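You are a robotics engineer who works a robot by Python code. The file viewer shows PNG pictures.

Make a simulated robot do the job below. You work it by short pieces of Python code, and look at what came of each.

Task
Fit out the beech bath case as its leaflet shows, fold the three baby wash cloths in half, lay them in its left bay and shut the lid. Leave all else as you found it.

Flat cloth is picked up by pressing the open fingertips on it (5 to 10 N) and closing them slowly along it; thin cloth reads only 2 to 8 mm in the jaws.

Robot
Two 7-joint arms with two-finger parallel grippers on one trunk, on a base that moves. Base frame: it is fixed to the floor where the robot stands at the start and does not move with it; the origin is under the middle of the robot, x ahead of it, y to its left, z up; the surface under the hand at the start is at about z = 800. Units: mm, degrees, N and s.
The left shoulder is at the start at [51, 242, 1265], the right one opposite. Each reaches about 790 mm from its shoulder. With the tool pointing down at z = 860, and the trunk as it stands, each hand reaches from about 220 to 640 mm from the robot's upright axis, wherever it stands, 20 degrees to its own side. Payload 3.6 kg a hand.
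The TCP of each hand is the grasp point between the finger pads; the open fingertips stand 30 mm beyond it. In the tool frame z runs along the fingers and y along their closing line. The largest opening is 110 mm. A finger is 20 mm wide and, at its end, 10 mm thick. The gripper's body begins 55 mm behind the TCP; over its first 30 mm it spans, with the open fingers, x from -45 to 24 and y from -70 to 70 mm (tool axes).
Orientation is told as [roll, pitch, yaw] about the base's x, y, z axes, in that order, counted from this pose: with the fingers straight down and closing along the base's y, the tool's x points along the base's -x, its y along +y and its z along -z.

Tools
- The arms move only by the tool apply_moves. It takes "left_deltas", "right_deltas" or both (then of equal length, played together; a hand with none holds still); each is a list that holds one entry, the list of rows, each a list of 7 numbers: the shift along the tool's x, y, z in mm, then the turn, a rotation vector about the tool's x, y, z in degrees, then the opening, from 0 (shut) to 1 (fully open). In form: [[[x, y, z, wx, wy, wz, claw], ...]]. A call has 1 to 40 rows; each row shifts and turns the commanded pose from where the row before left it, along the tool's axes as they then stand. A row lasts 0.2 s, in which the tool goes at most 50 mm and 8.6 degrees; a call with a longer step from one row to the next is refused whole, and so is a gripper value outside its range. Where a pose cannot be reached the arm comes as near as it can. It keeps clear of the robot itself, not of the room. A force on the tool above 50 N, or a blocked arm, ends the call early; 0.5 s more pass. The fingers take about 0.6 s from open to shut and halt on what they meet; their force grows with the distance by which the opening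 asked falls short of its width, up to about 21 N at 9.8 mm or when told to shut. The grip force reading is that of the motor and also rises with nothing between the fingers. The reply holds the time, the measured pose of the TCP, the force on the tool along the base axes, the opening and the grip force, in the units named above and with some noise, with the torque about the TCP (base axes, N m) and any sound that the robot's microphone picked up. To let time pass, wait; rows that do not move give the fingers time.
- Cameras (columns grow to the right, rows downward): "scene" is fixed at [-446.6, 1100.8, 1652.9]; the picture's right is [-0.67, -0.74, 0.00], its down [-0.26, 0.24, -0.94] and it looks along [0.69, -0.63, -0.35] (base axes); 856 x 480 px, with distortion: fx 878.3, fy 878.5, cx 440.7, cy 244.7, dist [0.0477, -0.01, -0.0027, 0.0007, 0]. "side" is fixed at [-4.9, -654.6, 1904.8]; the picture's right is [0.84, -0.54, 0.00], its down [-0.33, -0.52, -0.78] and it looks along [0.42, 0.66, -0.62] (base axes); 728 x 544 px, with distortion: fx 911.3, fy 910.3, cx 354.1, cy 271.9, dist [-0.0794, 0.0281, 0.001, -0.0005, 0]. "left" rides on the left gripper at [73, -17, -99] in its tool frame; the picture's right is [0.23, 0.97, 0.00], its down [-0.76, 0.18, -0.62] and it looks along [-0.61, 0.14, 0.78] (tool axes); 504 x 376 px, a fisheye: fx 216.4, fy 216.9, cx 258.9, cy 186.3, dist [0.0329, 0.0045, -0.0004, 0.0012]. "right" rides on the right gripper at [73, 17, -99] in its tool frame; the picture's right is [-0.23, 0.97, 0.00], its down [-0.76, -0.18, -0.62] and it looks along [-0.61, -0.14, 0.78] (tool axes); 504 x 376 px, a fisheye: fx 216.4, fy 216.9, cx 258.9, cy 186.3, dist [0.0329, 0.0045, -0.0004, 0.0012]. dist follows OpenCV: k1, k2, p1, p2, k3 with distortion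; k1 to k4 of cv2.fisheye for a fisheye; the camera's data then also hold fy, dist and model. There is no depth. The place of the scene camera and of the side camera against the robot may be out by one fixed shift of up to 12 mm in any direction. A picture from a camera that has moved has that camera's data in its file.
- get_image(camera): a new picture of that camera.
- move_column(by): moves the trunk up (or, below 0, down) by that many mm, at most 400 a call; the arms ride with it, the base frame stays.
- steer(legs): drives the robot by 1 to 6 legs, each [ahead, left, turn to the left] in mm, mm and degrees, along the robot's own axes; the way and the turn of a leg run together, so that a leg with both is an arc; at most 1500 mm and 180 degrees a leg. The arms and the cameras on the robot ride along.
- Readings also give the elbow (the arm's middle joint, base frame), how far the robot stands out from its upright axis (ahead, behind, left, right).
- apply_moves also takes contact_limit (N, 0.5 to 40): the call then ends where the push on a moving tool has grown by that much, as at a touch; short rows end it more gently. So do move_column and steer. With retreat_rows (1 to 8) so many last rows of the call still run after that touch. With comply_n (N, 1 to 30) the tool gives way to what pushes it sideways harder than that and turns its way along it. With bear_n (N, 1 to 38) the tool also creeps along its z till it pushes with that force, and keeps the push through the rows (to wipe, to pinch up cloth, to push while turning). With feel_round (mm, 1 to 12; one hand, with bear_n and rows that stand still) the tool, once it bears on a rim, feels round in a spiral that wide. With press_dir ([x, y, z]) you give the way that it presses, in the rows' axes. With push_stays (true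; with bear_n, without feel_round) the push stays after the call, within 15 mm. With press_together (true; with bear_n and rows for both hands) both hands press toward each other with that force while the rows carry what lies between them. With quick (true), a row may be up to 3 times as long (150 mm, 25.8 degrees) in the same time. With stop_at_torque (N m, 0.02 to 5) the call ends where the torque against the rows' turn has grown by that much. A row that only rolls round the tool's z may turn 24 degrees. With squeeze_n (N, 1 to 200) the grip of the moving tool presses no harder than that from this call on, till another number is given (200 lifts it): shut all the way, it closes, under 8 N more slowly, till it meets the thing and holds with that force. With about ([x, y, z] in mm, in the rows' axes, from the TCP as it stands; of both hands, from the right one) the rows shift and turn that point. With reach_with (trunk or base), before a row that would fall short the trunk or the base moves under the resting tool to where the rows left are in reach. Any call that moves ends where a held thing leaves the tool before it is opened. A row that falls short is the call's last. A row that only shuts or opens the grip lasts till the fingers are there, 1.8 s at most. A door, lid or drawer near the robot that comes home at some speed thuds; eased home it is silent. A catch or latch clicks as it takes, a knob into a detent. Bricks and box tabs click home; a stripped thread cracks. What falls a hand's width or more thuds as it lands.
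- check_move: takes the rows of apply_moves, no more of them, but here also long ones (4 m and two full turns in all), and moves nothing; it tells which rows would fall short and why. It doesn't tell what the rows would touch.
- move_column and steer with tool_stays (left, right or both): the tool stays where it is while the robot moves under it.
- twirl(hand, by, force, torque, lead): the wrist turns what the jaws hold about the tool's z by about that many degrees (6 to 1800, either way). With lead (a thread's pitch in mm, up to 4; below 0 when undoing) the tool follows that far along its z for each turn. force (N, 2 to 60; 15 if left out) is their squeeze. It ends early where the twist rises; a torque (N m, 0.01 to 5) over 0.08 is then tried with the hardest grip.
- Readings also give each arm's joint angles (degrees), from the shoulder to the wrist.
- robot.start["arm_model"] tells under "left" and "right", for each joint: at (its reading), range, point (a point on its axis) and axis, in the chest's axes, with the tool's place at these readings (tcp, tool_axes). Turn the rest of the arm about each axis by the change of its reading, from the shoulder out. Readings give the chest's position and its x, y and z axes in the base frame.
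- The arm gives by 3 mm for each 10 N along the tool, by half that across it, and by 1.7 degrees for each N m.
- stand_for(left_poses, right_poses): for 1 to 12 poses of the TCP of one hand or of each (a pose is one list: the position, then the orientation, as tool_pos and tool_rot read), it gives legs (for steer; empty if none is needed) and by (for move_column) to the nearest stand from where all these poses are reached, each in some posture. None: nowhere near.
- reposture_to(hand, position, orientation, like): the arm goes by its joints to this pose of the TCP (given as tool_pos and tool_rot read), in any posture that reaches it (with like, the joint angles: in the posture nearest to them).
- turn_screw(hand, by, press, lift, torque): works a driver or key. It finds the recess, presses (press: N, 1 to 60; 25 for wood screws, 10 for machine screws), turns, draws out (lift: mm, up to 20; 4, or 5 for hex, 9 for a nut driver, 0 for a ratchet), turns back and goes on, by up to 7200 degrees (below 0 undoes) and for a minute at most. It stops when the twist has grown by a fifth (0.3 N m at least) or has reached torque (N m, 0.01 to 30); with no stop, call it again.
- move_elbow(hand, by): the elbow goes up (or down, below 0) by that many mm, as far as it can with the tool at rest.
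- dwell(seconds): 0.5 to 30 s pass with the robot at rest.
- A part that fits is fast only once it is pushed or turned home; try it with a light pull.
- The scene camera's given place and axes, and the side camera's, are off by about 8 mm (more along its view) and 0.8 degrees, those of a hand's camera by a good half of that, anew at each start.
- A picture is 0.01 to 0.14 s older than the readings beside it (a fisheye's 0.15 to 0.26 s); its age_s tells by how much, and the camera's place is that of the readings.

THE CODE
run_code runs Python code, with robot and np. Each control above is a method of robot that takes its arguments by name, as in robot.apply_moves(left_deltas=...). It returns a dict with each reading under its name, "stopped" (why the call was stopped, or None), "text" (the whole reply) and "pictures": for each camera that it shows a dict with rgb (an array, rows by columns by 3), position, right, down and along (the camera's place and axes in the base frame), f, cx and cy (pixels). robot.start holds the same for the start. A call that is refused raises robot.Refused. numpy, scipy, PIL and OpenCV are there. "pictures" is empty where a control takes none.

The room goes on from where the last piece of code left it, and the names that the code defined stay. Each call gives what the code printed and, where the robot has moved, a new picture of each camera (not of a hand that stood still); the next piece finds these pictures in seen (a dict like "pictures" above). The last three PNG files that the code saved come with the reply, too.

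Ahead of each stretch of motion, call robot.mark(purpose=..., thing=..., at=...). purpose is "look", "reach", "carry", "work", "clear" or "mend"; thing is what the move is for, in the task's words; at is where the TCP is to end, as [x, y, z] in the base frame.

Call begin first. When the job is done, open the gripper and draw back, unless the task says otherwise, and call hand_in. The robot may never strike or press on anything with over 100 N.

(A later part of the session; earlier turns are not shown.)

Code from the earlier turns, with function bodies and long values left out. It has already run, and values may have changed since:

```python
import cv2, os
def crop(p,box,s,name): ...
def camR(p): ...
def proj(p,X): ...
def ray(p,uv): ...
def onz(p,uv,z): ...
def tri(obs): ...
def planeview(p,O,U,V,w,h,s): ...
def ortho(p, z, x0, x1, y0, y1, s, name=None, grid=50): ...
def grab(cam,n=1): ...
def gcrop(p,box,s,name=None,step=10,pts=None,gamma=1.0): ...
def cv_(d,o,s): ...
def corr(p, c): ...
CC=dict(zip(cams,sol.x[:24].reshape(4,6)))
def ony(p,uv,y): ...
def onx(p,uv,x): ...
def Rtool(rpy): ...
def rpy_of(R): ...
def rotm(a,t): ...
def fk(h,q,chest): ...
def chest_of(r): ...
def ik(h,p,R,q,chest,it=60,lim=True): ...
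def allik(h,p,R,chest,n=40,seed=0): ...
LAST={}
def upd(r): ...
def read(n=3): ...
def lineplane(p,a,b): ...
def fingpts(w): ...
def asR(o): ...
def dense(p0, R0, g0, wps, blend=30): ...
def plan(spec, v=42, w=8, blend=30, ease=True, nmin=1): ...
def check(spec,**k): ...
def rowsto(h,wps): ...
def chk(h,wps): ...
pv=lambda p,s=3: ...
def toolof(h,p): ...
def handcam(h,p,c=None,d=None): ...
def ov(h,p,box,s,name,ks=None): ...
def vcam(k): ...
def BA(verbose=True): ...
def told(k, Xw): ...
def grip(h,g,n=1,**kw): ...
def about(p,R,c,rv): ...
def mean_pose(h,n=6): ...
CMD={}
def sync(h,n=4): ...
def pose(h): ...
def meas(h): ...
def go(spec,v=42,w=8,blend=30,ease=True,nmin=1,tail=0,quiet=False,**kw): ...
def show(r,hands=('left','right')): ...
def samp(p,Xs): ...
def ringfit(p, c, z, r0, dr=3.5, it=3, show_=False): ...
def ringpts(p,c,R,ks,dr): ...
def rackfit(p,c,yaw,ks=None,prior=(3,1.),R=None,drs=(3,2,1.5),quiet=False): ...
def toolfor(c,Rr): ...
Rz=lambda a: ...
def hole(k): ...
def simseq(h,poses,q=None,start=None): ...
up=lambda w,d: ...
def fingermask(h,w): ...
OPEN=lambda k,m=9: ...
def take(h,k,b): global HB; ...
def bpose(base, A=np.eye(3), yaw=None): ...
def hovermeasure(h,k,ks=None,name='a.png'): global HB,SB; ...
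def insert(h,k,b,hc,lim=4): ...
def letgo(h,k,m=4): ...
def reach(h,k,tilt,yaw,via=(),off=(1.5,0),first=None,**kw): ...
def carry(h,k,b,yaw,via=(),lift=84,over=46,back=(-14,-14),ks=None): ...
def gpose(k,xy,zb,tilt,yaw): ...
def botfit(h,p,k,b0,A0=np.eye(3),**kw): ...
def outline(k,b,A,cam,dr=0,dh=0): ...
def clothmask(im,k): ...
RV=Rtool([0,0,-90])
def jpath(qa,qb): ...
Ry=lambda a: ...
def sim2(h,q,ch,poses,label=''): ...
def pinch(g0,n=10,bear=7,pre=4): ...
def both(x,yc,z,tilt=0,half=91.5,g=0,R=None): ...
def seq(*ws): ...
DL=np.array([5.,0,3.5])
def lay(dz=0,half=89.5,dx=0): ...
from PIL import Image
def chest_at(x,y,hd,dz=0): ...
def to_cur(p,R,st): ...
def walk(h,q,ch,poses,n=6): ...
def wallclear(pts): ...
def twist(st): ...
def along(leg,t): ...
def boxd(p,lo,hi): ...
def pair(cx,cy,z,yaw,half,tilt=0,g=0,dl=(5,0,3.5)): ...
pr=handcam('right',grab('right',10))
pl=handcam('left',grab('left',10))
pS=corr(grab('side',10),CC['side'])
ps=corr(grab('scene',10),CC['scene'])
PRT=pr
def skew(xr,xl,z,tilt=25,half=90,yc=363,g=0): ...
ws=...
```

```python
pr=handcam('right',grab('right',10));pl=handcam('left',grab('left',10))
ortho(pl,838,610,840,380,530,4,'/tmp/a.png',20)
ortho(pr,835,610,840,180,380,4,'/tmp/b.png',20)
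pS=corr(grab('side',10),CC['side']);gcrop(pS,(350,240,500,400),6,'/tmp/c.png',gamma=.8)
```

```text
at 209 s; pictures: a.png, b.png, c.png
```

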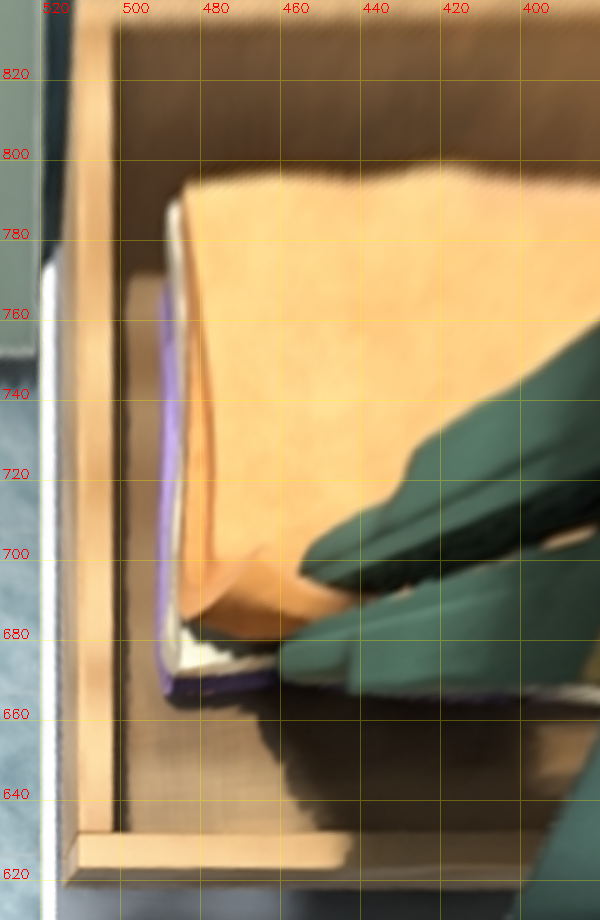

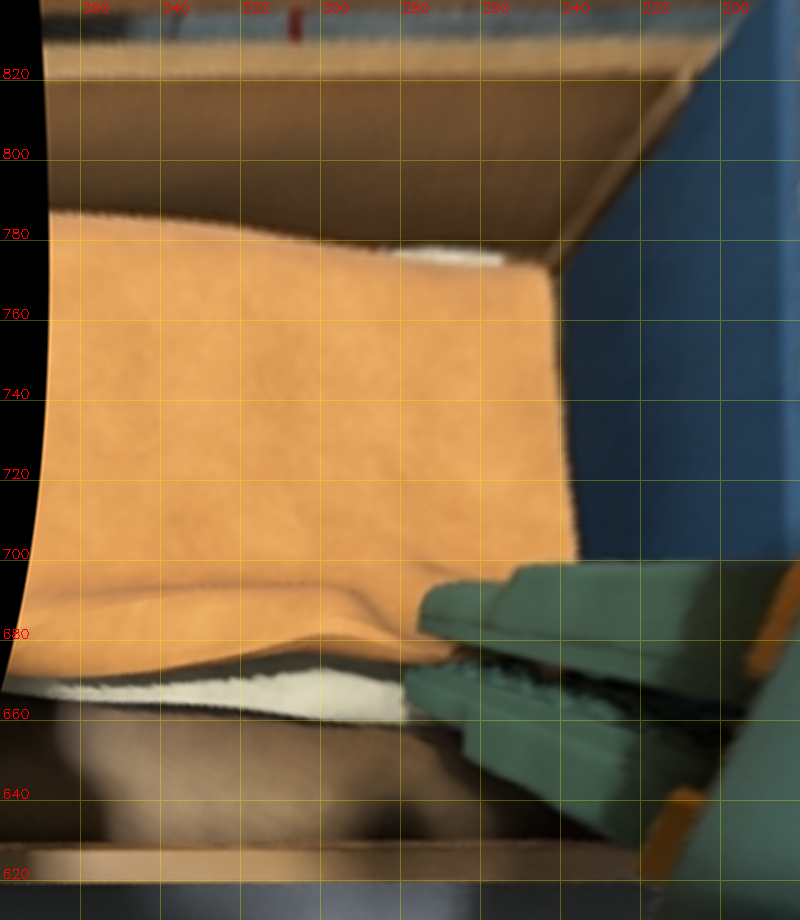

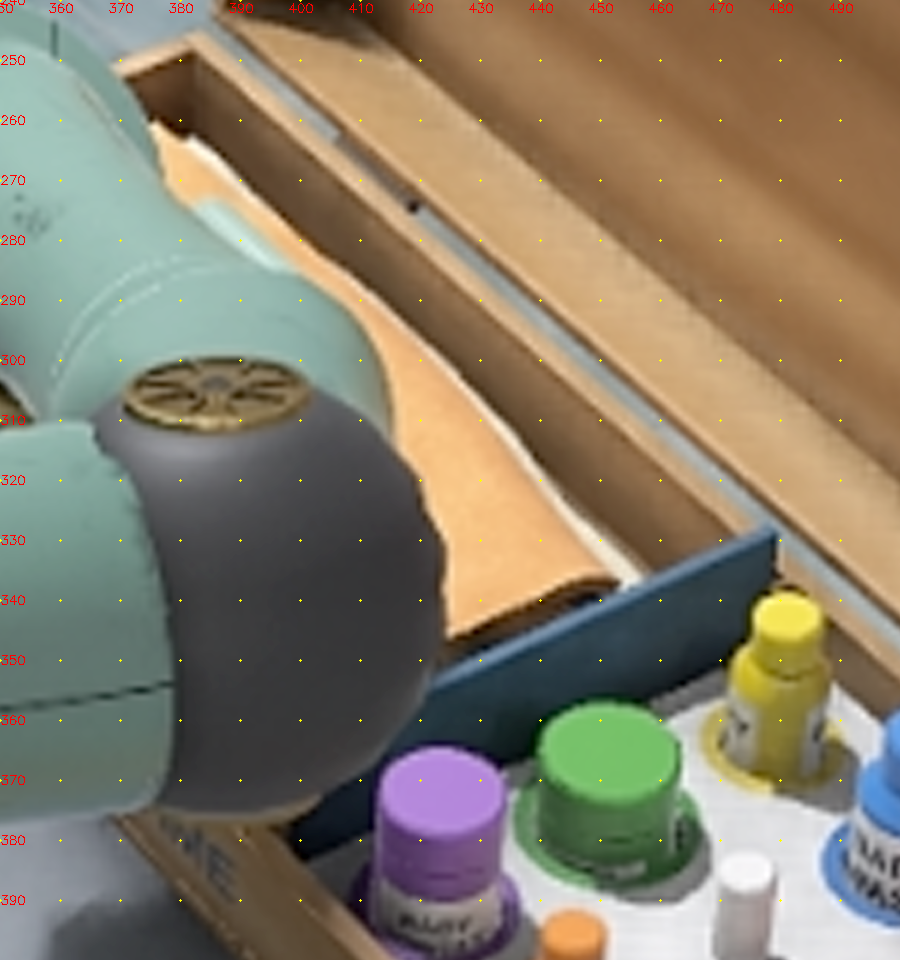

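```python
gcrop(PRT,(390,110,500,250),7,'/tmp/a.png',gamma=.8)
gcrop(pS,(465,180,525,240),14,'/tmp/b.png',gamma=.8,step=5)
ps=corr(grab('scene',16),CC['scene']);gcrop(ps,(280,235,340,280),15,'/tmp/c.png',gamma=.8,step=5)
```

```text
at 209 s; pictures: a.png, b.png, c.png
```

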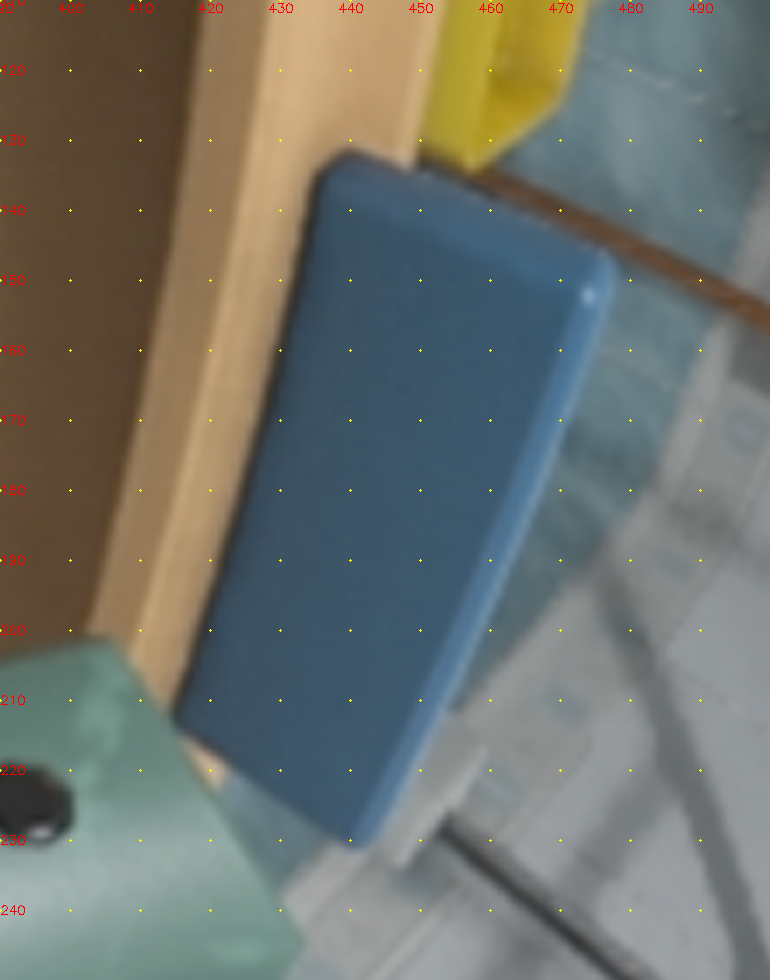

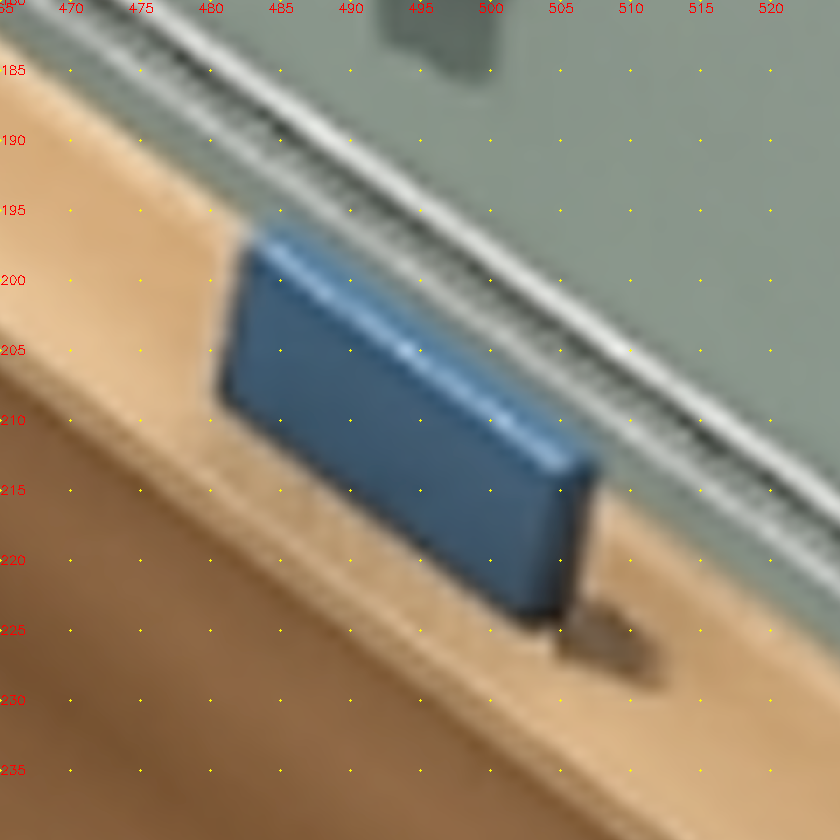

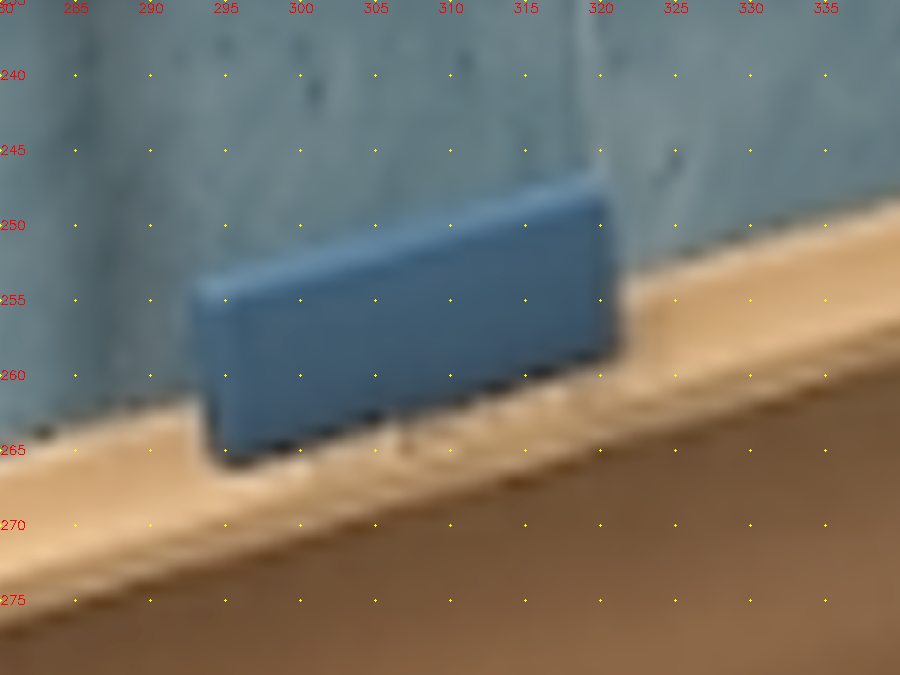

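```python
for n,a,b,c in[('TL',(474,152),(483,198),(295,254.5)),('BL',(435,138),(480.5,208.5),(296,266)),('TR',(441,231),(504.5,213.5),(320.5,248)),('BR',(415,213),(502.5,225),(321.5,258.5))]:
    X,e=tri([(PRT,a),(pS,b),(ps,c)]);X2,e2=tri([(pS,b),(ps,c)]);print(n,X.round(1),e,X2.round(1),e2)
print('far top right',ony(pS,(508,213),230).round(1),'near',ony(pS,(504.5,213.5),230).round(1))
im=planeview(pS,[580,6,1080],[1,0,0],[0,0,-1],330,300,3.2).copy()
for x in range(580,910,20):
    cv2.line(im,(int((x-580)*3.2),0),(int((x-580)*3.2),960),(255,255,0),1);cv2.putText(im,str(x),(int((x-580)*3.2)+2,12),0,.45,(255,0,0),1)
for z in range(780,1080,20):
    cv2.line(im,(0,int((1080-z)*3.2)),(1100,int((1080-z)*3.2)),(255,255,0),1);cv2.putText(im,str(z),(2,int((1080-z)*3.2)-2),0,.45,(255,0,0),1)
Image.fromarray(im).save('/tmp/a.png')
gcrop(pS,(490,340,600,430),9,'/tmp/b.png',gamma=.8)
```

```text
TL [ 859.7  289.8 1065.3] [5.6, 0.7, 1.3] [ 858.2  288.  1066.2] [0.4, 0.4]
BL [ 856.6  289.9 1044.1] [2.6, 0.1, 0.7] [ 855.9  289.  1044.7] [0.0, 0.0]
TR [ 859.3  233.4 1065.6] [3.6, 0.3, 1.2] [ 857.3  232.2 1066.7] [0.2, 0.1]
BR [ 857.7  232.9 1044.1] [3.3, 0.4, 1.1] [ 855.7  231.7 1045.2] [0.1, 0.1]
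far top right [ 862.9  230.  1067.2] near [ 855.3  230.  1069. ]
at 209 s; pictures: a.png, b.png
```

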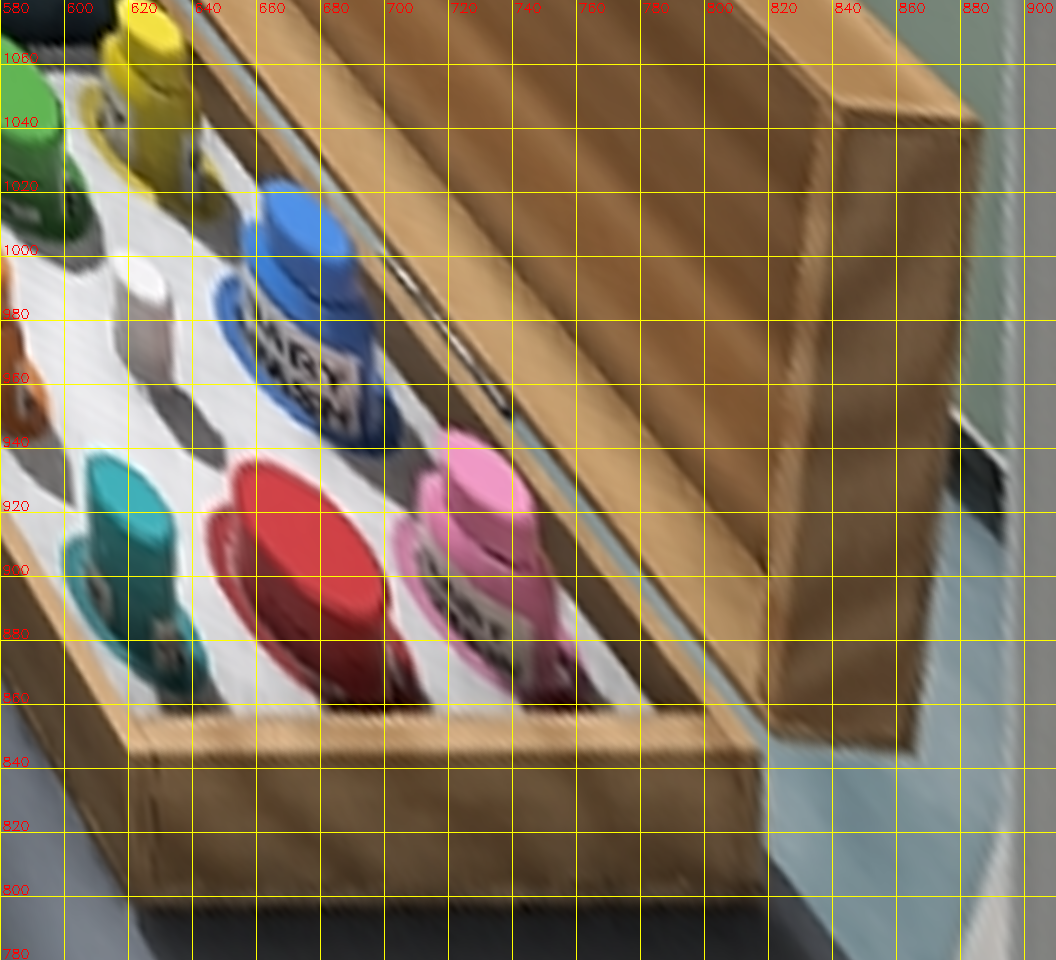

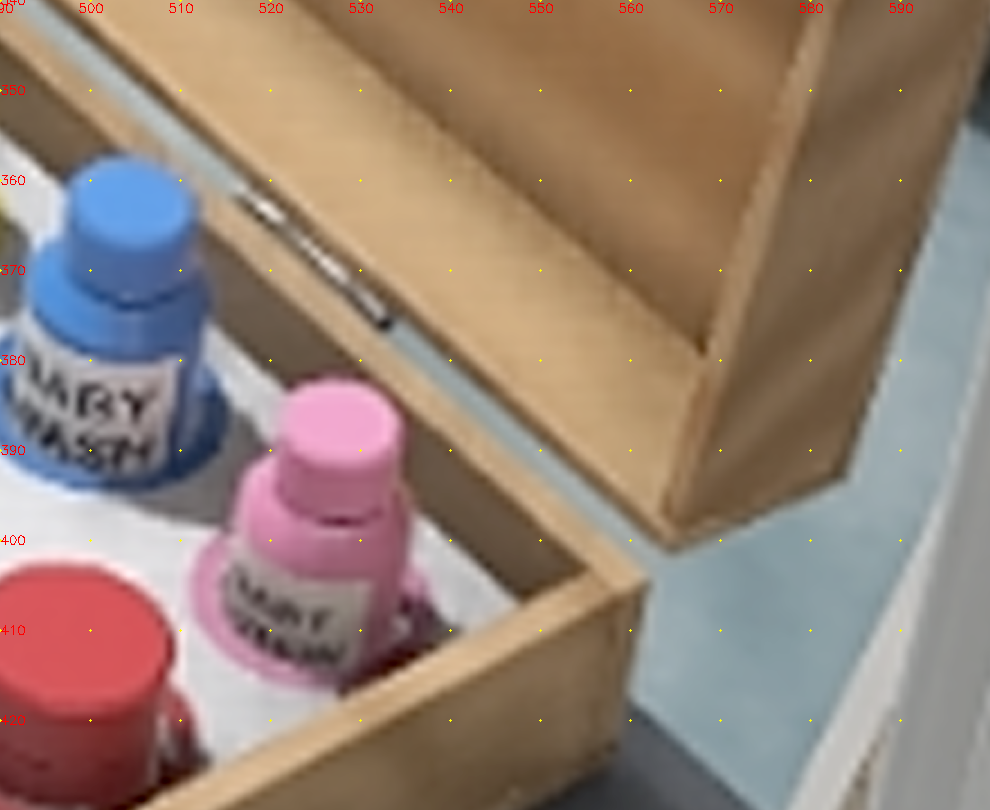

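```python
HX,HZ=822.,844.3;UT,VI,VO=225.,15.,22.5;YT=258.
def lidpose(th,tau,w,uf,g=0.):
    # far (outer) finger's inner tip at radius uf; g = gap of that finger to the tab
    t=np.radians(th);ph=np.radians(tau-(90-th));eu=np.array([-np.cos(t),0,np.sin(t)]);ev=np.array([np.sin(t),0,np.cos(t)])
    vf=VO+max(0,(UT-uf)*np.tan(ph))+g/np.cos(ph)
    uc=uf-w/2*np.sin(ph);vc=vf-w/2*np.cos(ph);R=Ry(-tau)@RV
    return (np.array([HX,YT,HZ])+uc*eu+vc*ev-30*R[:,2],R,w/110)
START=lidpose(95.8,25,50,213,8)
PRE=(START[0]-38*START[1][:,2],START[1],START[2])
ARC=[(95.8,25,50,213,0),(90,25,48,213,0),(85,25,40,213,0),(80,25,26,213,0),(75,25,17,212,0),(70,25,14,211,1),(64,27,13,210,3),(56,34,13,210,4),(48,42,13,210,4),(40,50,13,210,4),(32,57,13,210,4),(24,63,13,210,4),(16,68,14,210,4),(8,71,15,209.5,4),(0,72,16,209,4)]
AW=[lidpose(*a) for a in ARC]
p0,R0=pose('right')
up=(p0-45*R0[:,2]+[0,0,8],R0,.25);mid=(np.array([715,262,1075.]),R0,.42)
print(PRE[0],START[0])
q=LAST['right_joint angles']
for w in [up,mid,PRE,START]+AW:
    q,E,mg,pts=walk('right',q,chest_of(LAST),[w[:2]])
    print(w[0].round(),round(w[2],2),q.round().astype(int),'E %.1f mg %.0f'%(E,mg),'el',pts[3].round(),'wr',pts[5].round())
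check({'right':[up,mid,PRE,START]+AW})
```

```text
[ 830.9  258.  1103.3] [ 847.   258.  1068.9]
[643. 273. 923.] 0.25 [ 104   23 -108  103 -139   83  -27] E 0.1 mg 23 el [ 480.    9. 1179.] wr [ 563.  273. 1095.]
[ 715.  262. 1075.] 0.42 [ 118   21 -102   84 -121   90  -52] E 0.0 mg 28 el [ 471.   24. 1254.] wr [ 635.  262. 1247.]
[ 831.  258. 1103.] 0.45 [ 113   -3 -101   25 -112   90  -88] E 0.1 mg 20 el [ 486.  150. 1231.] wr [ 750.  258. 1275.]
[ 847.  258. 1069.] 0.45 [ 108  -12 -101    6 -109   86  -96] E 4.8 mg 4 el [ 486.  172. 1206.] wr [ 761.  256. 1239.]
[ 838.  258. 1070.] 0.45 [ 107  -16 -101    3 -109   87 -101] E 32.8 mg 1 el [ 474.  218. 1197.] wr [ 753.  281. 1237.]
[ 816.  258. 1074.] 0.44 [ 103  -22  -98    3 -108  102 -156] E 258.1 mg 1 el [ 461.  250. 1174.] wr [ 734.  344. 1190.]
[ 799.  258. 1078.] 0.36 [ 101  -22  -98    3 -112  110 -171] E 299.1 mg 1 el [ 461.  250. 1168.] wr [ 735.  344. 1178.]
[ 786.  258. 1080.] 0.24 [  94  -22 -105    3 -118  121 -171] E 329.1 mg 1 el [ 460.  249. 1127.] wr [ 732.  344. 1103.]
[ 771.  258. 1079.] 0.15 [  97   12  -66   65 -160  114  -82] E 575.4 mg 1 el [ 493.   67. 1159.] wr [ 690.  258. 1251.]
[ 754.  258. 1075.] 0.13 [  96   14  -66   72 -160  116  -79] E 0.0 mg 4 el [ 491.   54. 1153.] wr [ 674.  258. 1247.]
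[ 734.  258. 1068.] 0.12 [  93   18  -67   81 -162  117  -75] E 0.0 mg 2 el [ 487.   36. 1142.] wr [ 647.  258. 1237.]
[ 704.  258. 1054.] 0.12 [  93   24  -73   96 -163  112  -61] E 0.2 mg 1 el [ 478.    5. 1139.] wr [ 598.  258. 1212.]
[ 676.  258. 1036.] 0.12 [  99   29  -87  109 -163  103  -42] E 0.2 mg 1 el [ 469.  -20. 1162.] wr [ 549.  258. 1177.]
[ 651.  258. 1014.] 0.12 [ 115   27 -113  119 -163   90  -13] E 1.1 mg 1 el [ 464.  -12. 1232.] wr [ 506.  258. 1136.]
[629. 258. 989.] 0.12 [ 137    5 -144  124 -163   74   33] E 7.6 mg 1 el [ 446.   98. 1332.] wr [ 470.  258. 1092.]
[611. 258. 962.] 0.12 [ 138  -12 -146  127 -163   80   54] E 48.3 mg 1 el [ 435.  187. 1331.] wr [ 423.  291. 1061.]
[597. 258. 932.] 0.13 [ 135  -22 -146  128 -163   88   64] E 79.3 mg 1 el [ 429.  238. 1306.] wr [ 388.  309. 1028.]
[587. 258. 902.] 0.14 [ 128  -22 -146  125 -163   96   63] E 89.6 mg 1 el [ 445.  238. 1275.] wr [ 380.  316. 1003.]
[582. 258. 873.] 0.15 [ 121  -22 -146  122 -163  100   63] E 103.3 mg 1 el [ 455.  238. 1246.] wr [375. 326. 982.]
20 rows: right hand would fall short: row 17, 18, 19, 20 (row 17: joint 3, 5 at its end (1 is at the shoulder); short by 23.0 mm and 4.0 degrees; another posture of the arm reaches the last pose; with reach_with the robot looks for a place from which the rows are in reach)
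  model right end q [ 121.  -22. -146.  122. -163.  100.   63.] elbow [ 455.  238. 1246.] max err 103.3
at 209 s; pictures: scene, side
```

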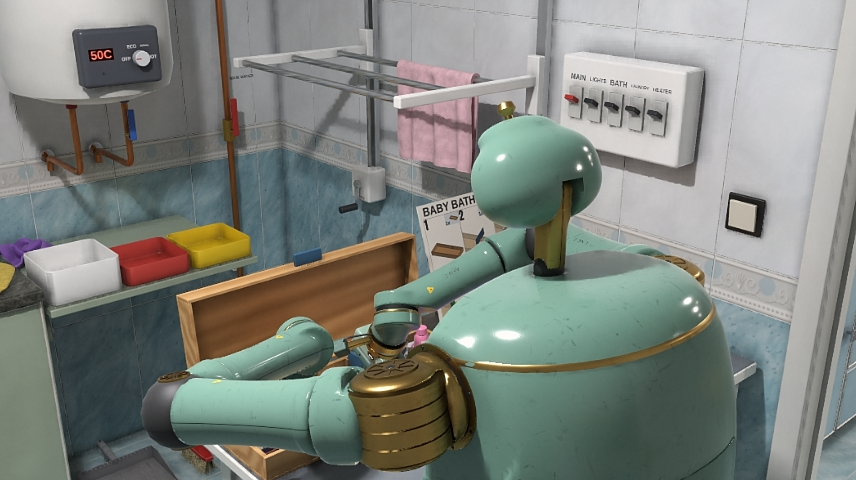

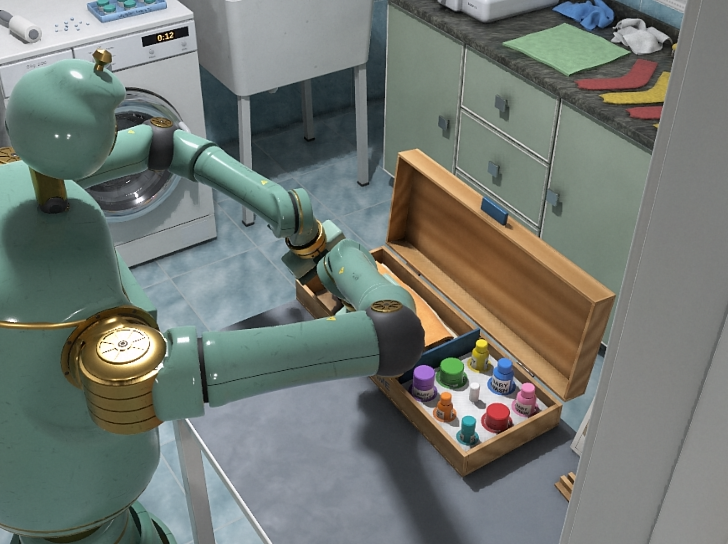

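```python
YT=266.
def lw(w): return (w[0]+DL,w[1],w[2])
START=lw(lidpose(95.8,25,50,213,8));PRE=(START[0]-38*START[1][:,2],START[1],START[2])
AW=[lw(lidpose(*a)) for a in ARC]
TRAV=(np.array([775,YT,1105.]),START[1],START[2])
p0,R0=pose('left');upL=(p0-45*R0[:,2]+[0,0,8],R0,.25)
for st in[(100,346,-22),(105,290,-15),(105,260,-15),(105,230,-10),(112,150,0),(112,100,0),(95,260,-22)]:
    q,E0,m0,_=walk('left',LAST['left_joint angles'],chest_of(LAST),[upL[:2],to_cur(TRAV[0],TRAV[1],st)])
    ch=chest_at(*st);q1,E1,m1,_=walk('left',q,ch,[PRE[:2],START[:2]])
    q2,E2,m2,pts=walk('left',q1,ch,[w[:2] for w in AW],n=2)
    q3,E3,m3,pts3=walk('left',q2,ch,[(AW[-1][0]-40*AW[-1][1][:,2],AW[-1][1])])
    print(st,'trav',to_cur(TRAV[0],TRAV[1],st)[0].round(),'E %.1f %.1f %.1f %.1f mg %.0f %.0f %.0f %.0f'%(E0,E1,E2,E3,m0,m1,m2,m3),'\n   start',q1.round().astype(int),'end',q2.round().astype(int),'el',pts[3].round(),'wr rel',(Rz(-st[2])@(pts3[5]-[st[0],st[1],0])).round())
```

```text
(100, 346, -22) trav [ 756.  523. 1105.] E 0.1 0.1 0.2 0.0 mg 39 37 13 5 
   start [ 105   14  -83   44  100 -101   -7] end [  93    6 -131  112   84 -151  116] el [ 560.  437. 1111.] wr rel [279.  26. 947.]
(105, 290, -15) trav [ 753.  495. 1105.] E 0.1 0.1 0.2 5.0 mg 39 34 12 1 
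   start [ 105   11  -82   43   99 -100  -13] end [  86   13 -125  116   69 -152  104] el [ 549.  475. 1075.] wr rel [260.  45. 947.]
(105, 260, -15) trav [ 746.  524. 1105.] E 0.1 0.1 0.2 1.6 mg 39 40 11 1 
   start [ 105   17  -82   50  100 -101  -11] end [  82   21 -123  121   61 -153  100] el [ 545.  487. 1060.] wr rel [253.  74. 947.]
(105, 230, -10) trav [ 753.  496. 1105.] E 0.1 0.1 0.2 0.0 mg 39 34 15 6 
   start [104  11 -81  43  99 -98 -18] end [  80   23 -120  121   47 -142   85] el [ 518.  507. 1050.] wr rel [253.  81. 947.]
(112, 150, 0) trav [ 763.  460. 1105.] E 0.1 0.2 0.2 0.1 mg 39 24 13 14 
   start [105   1 -79  29  99 -93 -34] end [  74   32 -114  123   21 -119   60] el [ 444.  536. 1034.] wr rel [256. 116. 947.]
(112, 100, 0) trav [ 763.  510. 1105.] E 0.1 0.1 0.2 0.1 mg 39 33 9 10 
   start [104  10 -78  38  99 -94 -34] end [  69   43 -109  127    9 -108   50] el [ 402.  540. 1030.] wr rel [256. 166. 947.]
(95, 260, -22) trav [ 728.  605. 1105.] E 0.1 0.1 0.2 3.6 mg 39 52 2 1 
   start [ 104   30  -82   61  101 -103   -6] end [  80   30 -121  125   66 -161  107] el [ 557.  483. 1053.] wr rel [251. 108. 947.]
at 209 s; pictures: none, as the robot has not moved
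```

```python
ST2=(106,195,-8)
tc=lambda w:(*to_cur(w[0],w[1],ST2),w[2])
RREST=(np.array([440,-50,950.]),Rz(-8)@Ry(-10)@RV,.5)
p0,R0=pose('right');upR=(p0-45*R0[:,2]+[0,0,8],R0,.25)
OUT=(AW[-1][0]-28*AW[-1][1][:,2],AW[-1][1],.25)
L=[upL,tc(TRAV),tc(PRE),tc(START)]+[tc(w) for w in AW]+[tc(OUT)]
Rr=[upR]+[tc(RREST)]*(len(L)-1)
print(tc(TRAV)[0],tc(RREST)[0],twist(ST2))
check({'left':L,'right':Rr})
```

```text
[ 752.5  507.9 1105. ] [464.1 148.8 950. ] [17.033931898369843, -149.89061340146657, -7.9]
20 rows: every row is in reach
  model left end q [  72.   30. -114.  129.   37. -143.   77.] elbow [ 429.  724. 1021.] max err 0.2
  model right end q [ 113.   54. -112.  142. -131.   92.  -28.] elbow [ 384. -129. 1202.] max err 0.0
at 209 s; pictures: scene, side
```

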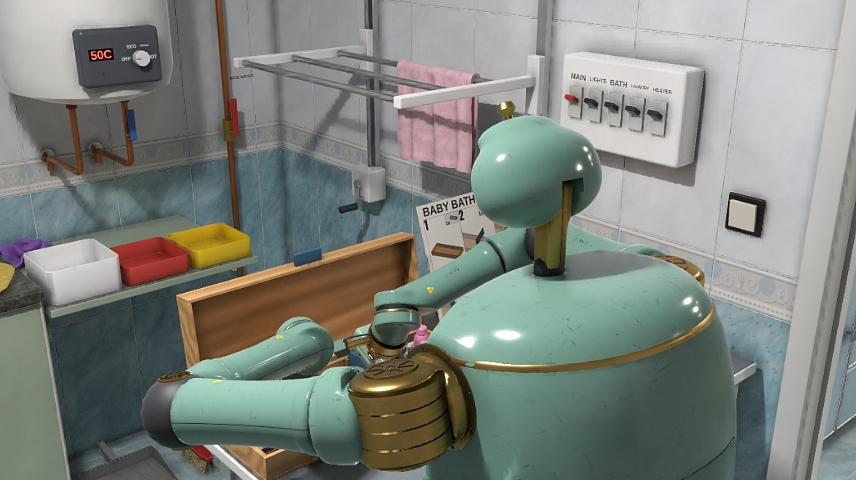

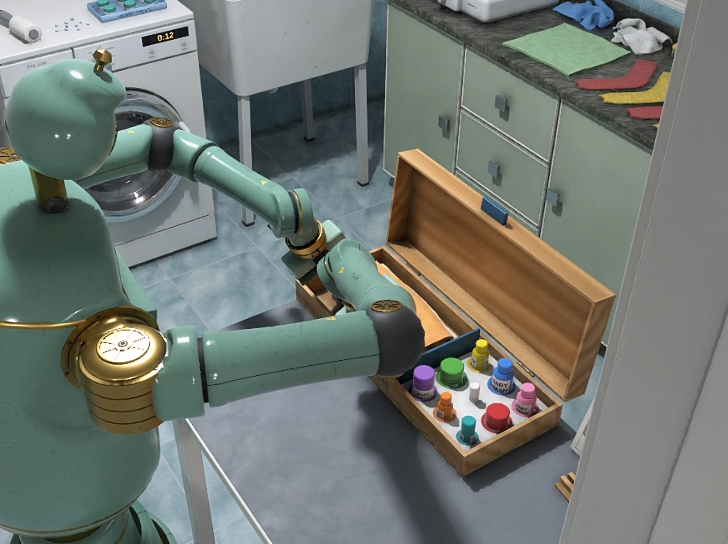

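```python
RREST=(np.array([490,-60,955.]),Rz(-8)@Ry(-5)@RV,.5)
robot.mark(purpose='clear',thing='orange wash cloth',at=[float(v) for v in tc(TRAV)[0]])
grip(('left','right'),.22)
r=go({'left':[upL,tc(TRAV)],'right':[upR,tc(RREST)]},v=[18,36],blend=22,tail=2)
```

```text
t 210.0 stopped None
left [664.8 454.6 876.9] [ 25.2   0.3 -90.1] [ 0.1 -0.4  0.5] T [0.03, 0.05, 0.02] w 24.6 gf 0.1 q [ 85  29 -92  98  78 -90  12] el [ 463.  714. 1091.]
right [662.7 273.6 874.7] [ 25.    0.2 -90.1] [ 0.1 -0.1 -0.2] T [0.01, 0.02, 0.01] w 24.6 gf 0.1 q [  98   21 -110   95 -142   77  -27] el [ 483.   20. 1147.]
t 213.0 stopped None
left [ 752.3  509.  1105.1] [ 25.    0.2 -82.1] [-0.1 -0.1  0.2] T [0.0, 0.0, 0.0] w 48.3 gf 0.1 q [ 108   26  -82   76  108 -109    2] el [ 474.  698. 1211.]
right [514.8 146.9 954.6] [  4.9   0.3 -90.3] [ 0.5 -0.2 -0.1] T [0.03, 0.07, 0.0] w 55.7 gf 0.1 q [ 113   51 -109  128 -121   91  -41] el [ 396. -119. 1203.]
at 213 s; pictures: scene, right, left, side
```

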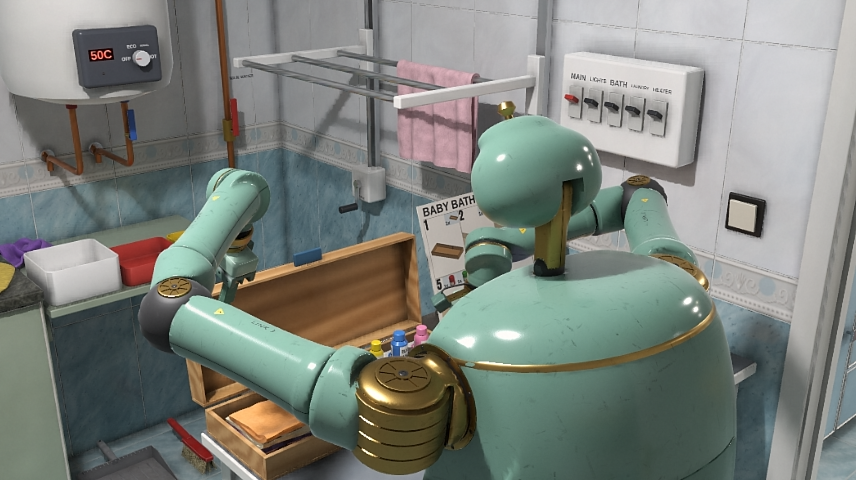

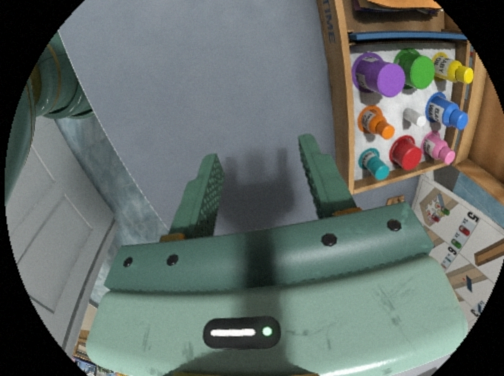

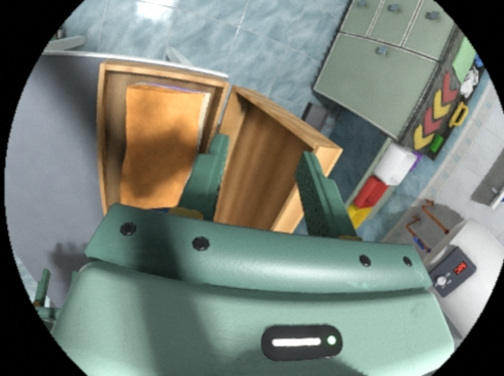

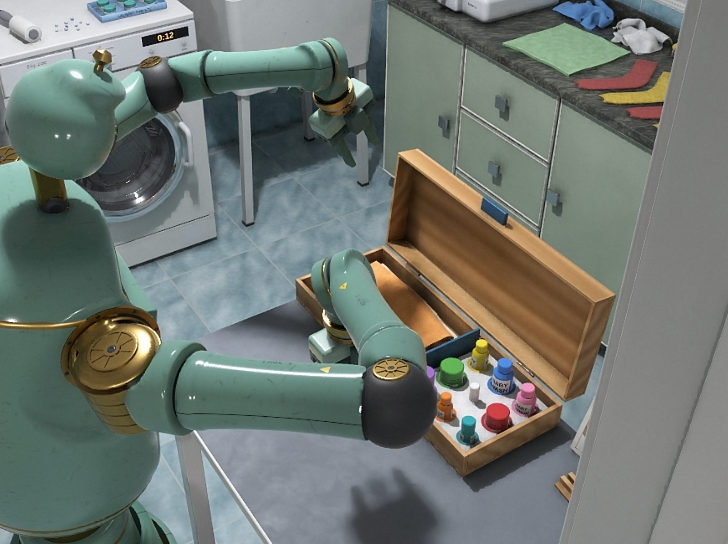

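```python
pr=handcam('right',grab('right',20));pl=handcam('left',grab('left',20));ps=corr(grab('scene',20),CC['scene'])
gcrop(pr,(335,0,475,60),8,'/tmp/a.png',gamma=.55)
gcrop(pl,(95,55,235,225),6,'/tmp/b.png',gamma=.8)
gcrop(ps,(210,390,320,460),10,'/tmp/c.png',gamma=.9)
```

```text
at 213 s; pictures: a.png, b.png, c.png
```

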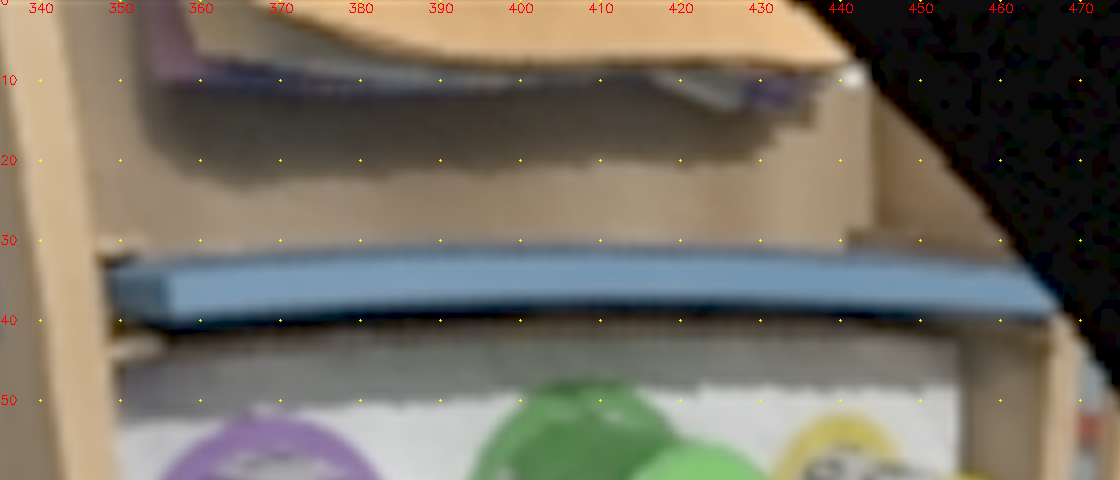

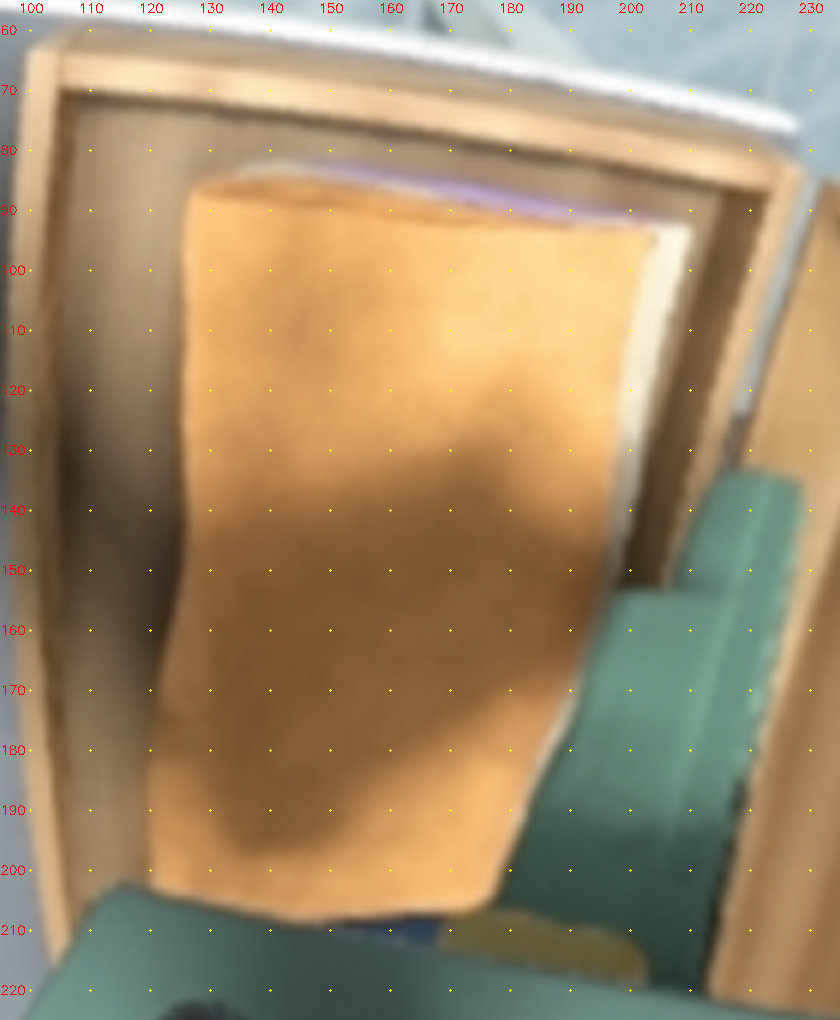

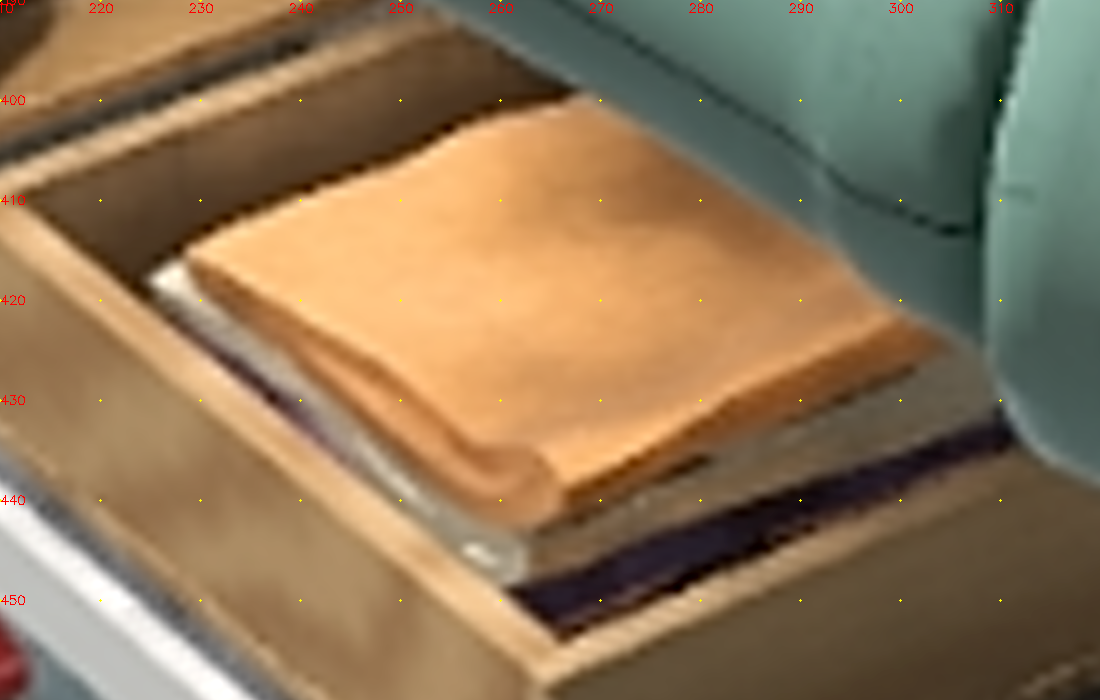

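```python
print('cream corners',onz(pr,(427,13),816).round(),onz(pr,(442,9.5),822).round(),'orange fold',tri([(ps,(266,438.5)),(pl,(127,87))]))
robot.mark(purpose='reach',thing='lid of the bath case (its tab)',at=[float(v) for v in START[0]])
r=upd(robot.steer(legs=[twist(ST2)]));show(r)
print(r['robot x, y, heading'],r['stands out'])
for h in ('left','right'):
    CMD[h]=toolof(h,grab(h,3)); print(h,CMD[h][0],rpy_of(CMD[h][1]))
```

```text
cream corners [759. 235. 816.] [781. 241. 822.] orange fold (array([665.6, 480. , 845.1]), [1.2, 1.3])
t 214.7 stopped None
left [ 773.7  267.  1105.2] [ 25.    0.2 -89.9] [-0.1 -0.4  0.2] T [0.03, 0.0, 0.03] w 48.3 gf 0.1 q [ 108   26  -82   76  108 -109    2] el [ 524.  493. 1211.]
right [489.3 -59.4 954.3] [  4.9   0.4 -98. ] [ 0.3 -0.5  0.1] T [0.06, 0.05, 0.0] w 55.7 gf 0.1 q [ 113   51 -109  128 -121   91  -41] el [ 336. -306. 1203.]
[108.9, 196.5, -8.0] [700.0, 310.0, 420.0, 540.0]
left [ 773.7  266.9 1105.4] [ 25.    0.1 -89.9]
right [489.2 -59.8 954.1] [  4.8   0.2 -97.9]
at 215 s; pictures: scene, right, left, side
```

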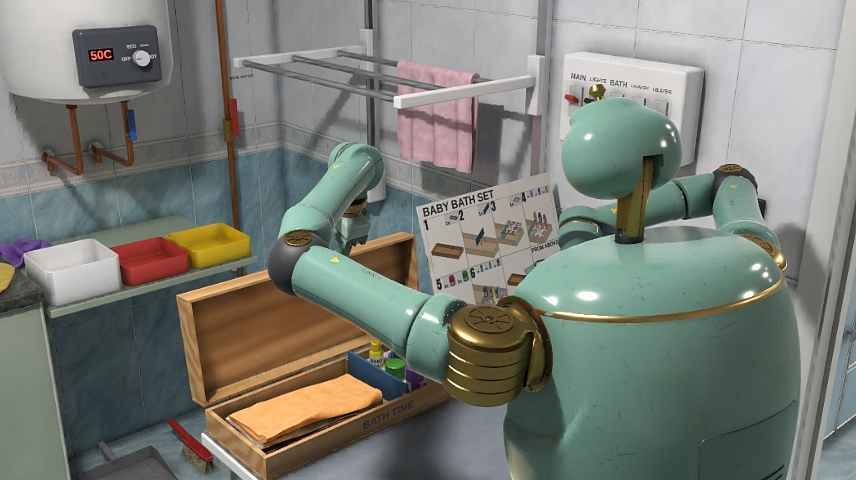

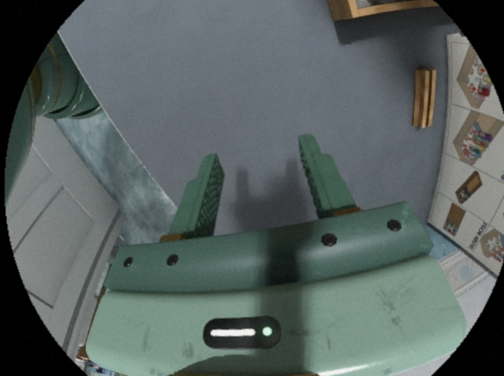

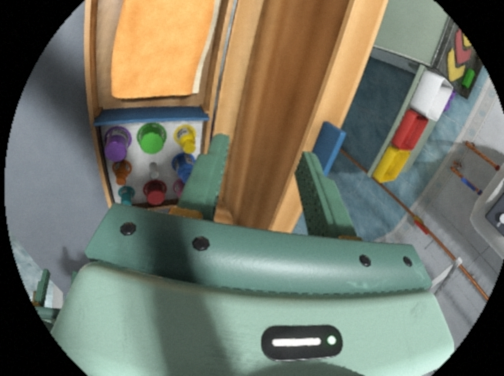

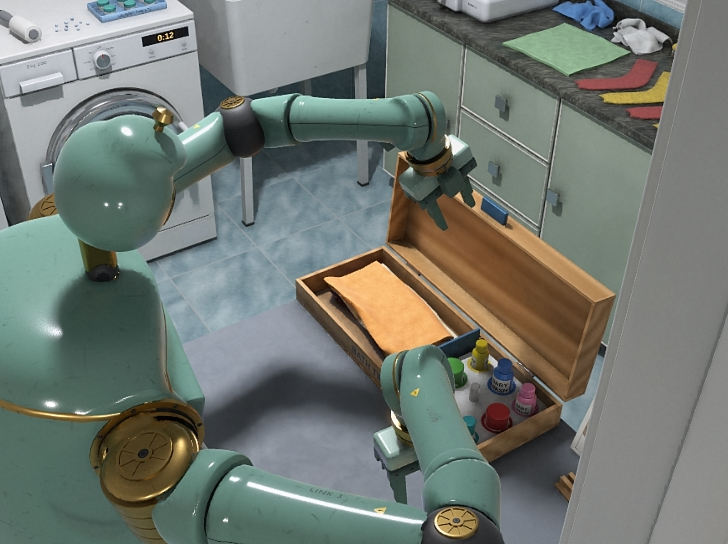

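```python
pl=handcam('left',grab('left',12));ps=corr(grab('scene',12),CC['scene']);pS=corr(grab('side',12),CC['side'])
def lidpt(u,v,y,th=95.8):
    t=np.radians(th);return np.array([HX,y,HZ])+u*np.array([-np.cos(t),0,np.sin(t)])+v*np.array([np.sin(t),0,np.cos(t)])
tab=[lidpt(u,v,y) for u in(202,225) for v in(15,22.5) for y in(230,290)]
def tips(h):
    p,R=meas(h);w=LAST[h+'_grip_width'];return [p+R@[x,s*w/2,30] for x in(-10,10) for s in(-1,1)]
gcrop(pl,(290,100,370,200),9,'/tmp/a.png',pts=[t+DL for t in tab]+tips('left'),gamma=.8)
gcrop(pS,(420,180,520,245),11,'/tmp/b.png',pts=tab+[t-DL for t in tips('left')],gamma=.7)
gcrop(ps,(215,360,400,465),6,'/tmp/c.png',gamma=1.1)
```

```text
at 215 s; pictures: a.png, b.png, c.png
```

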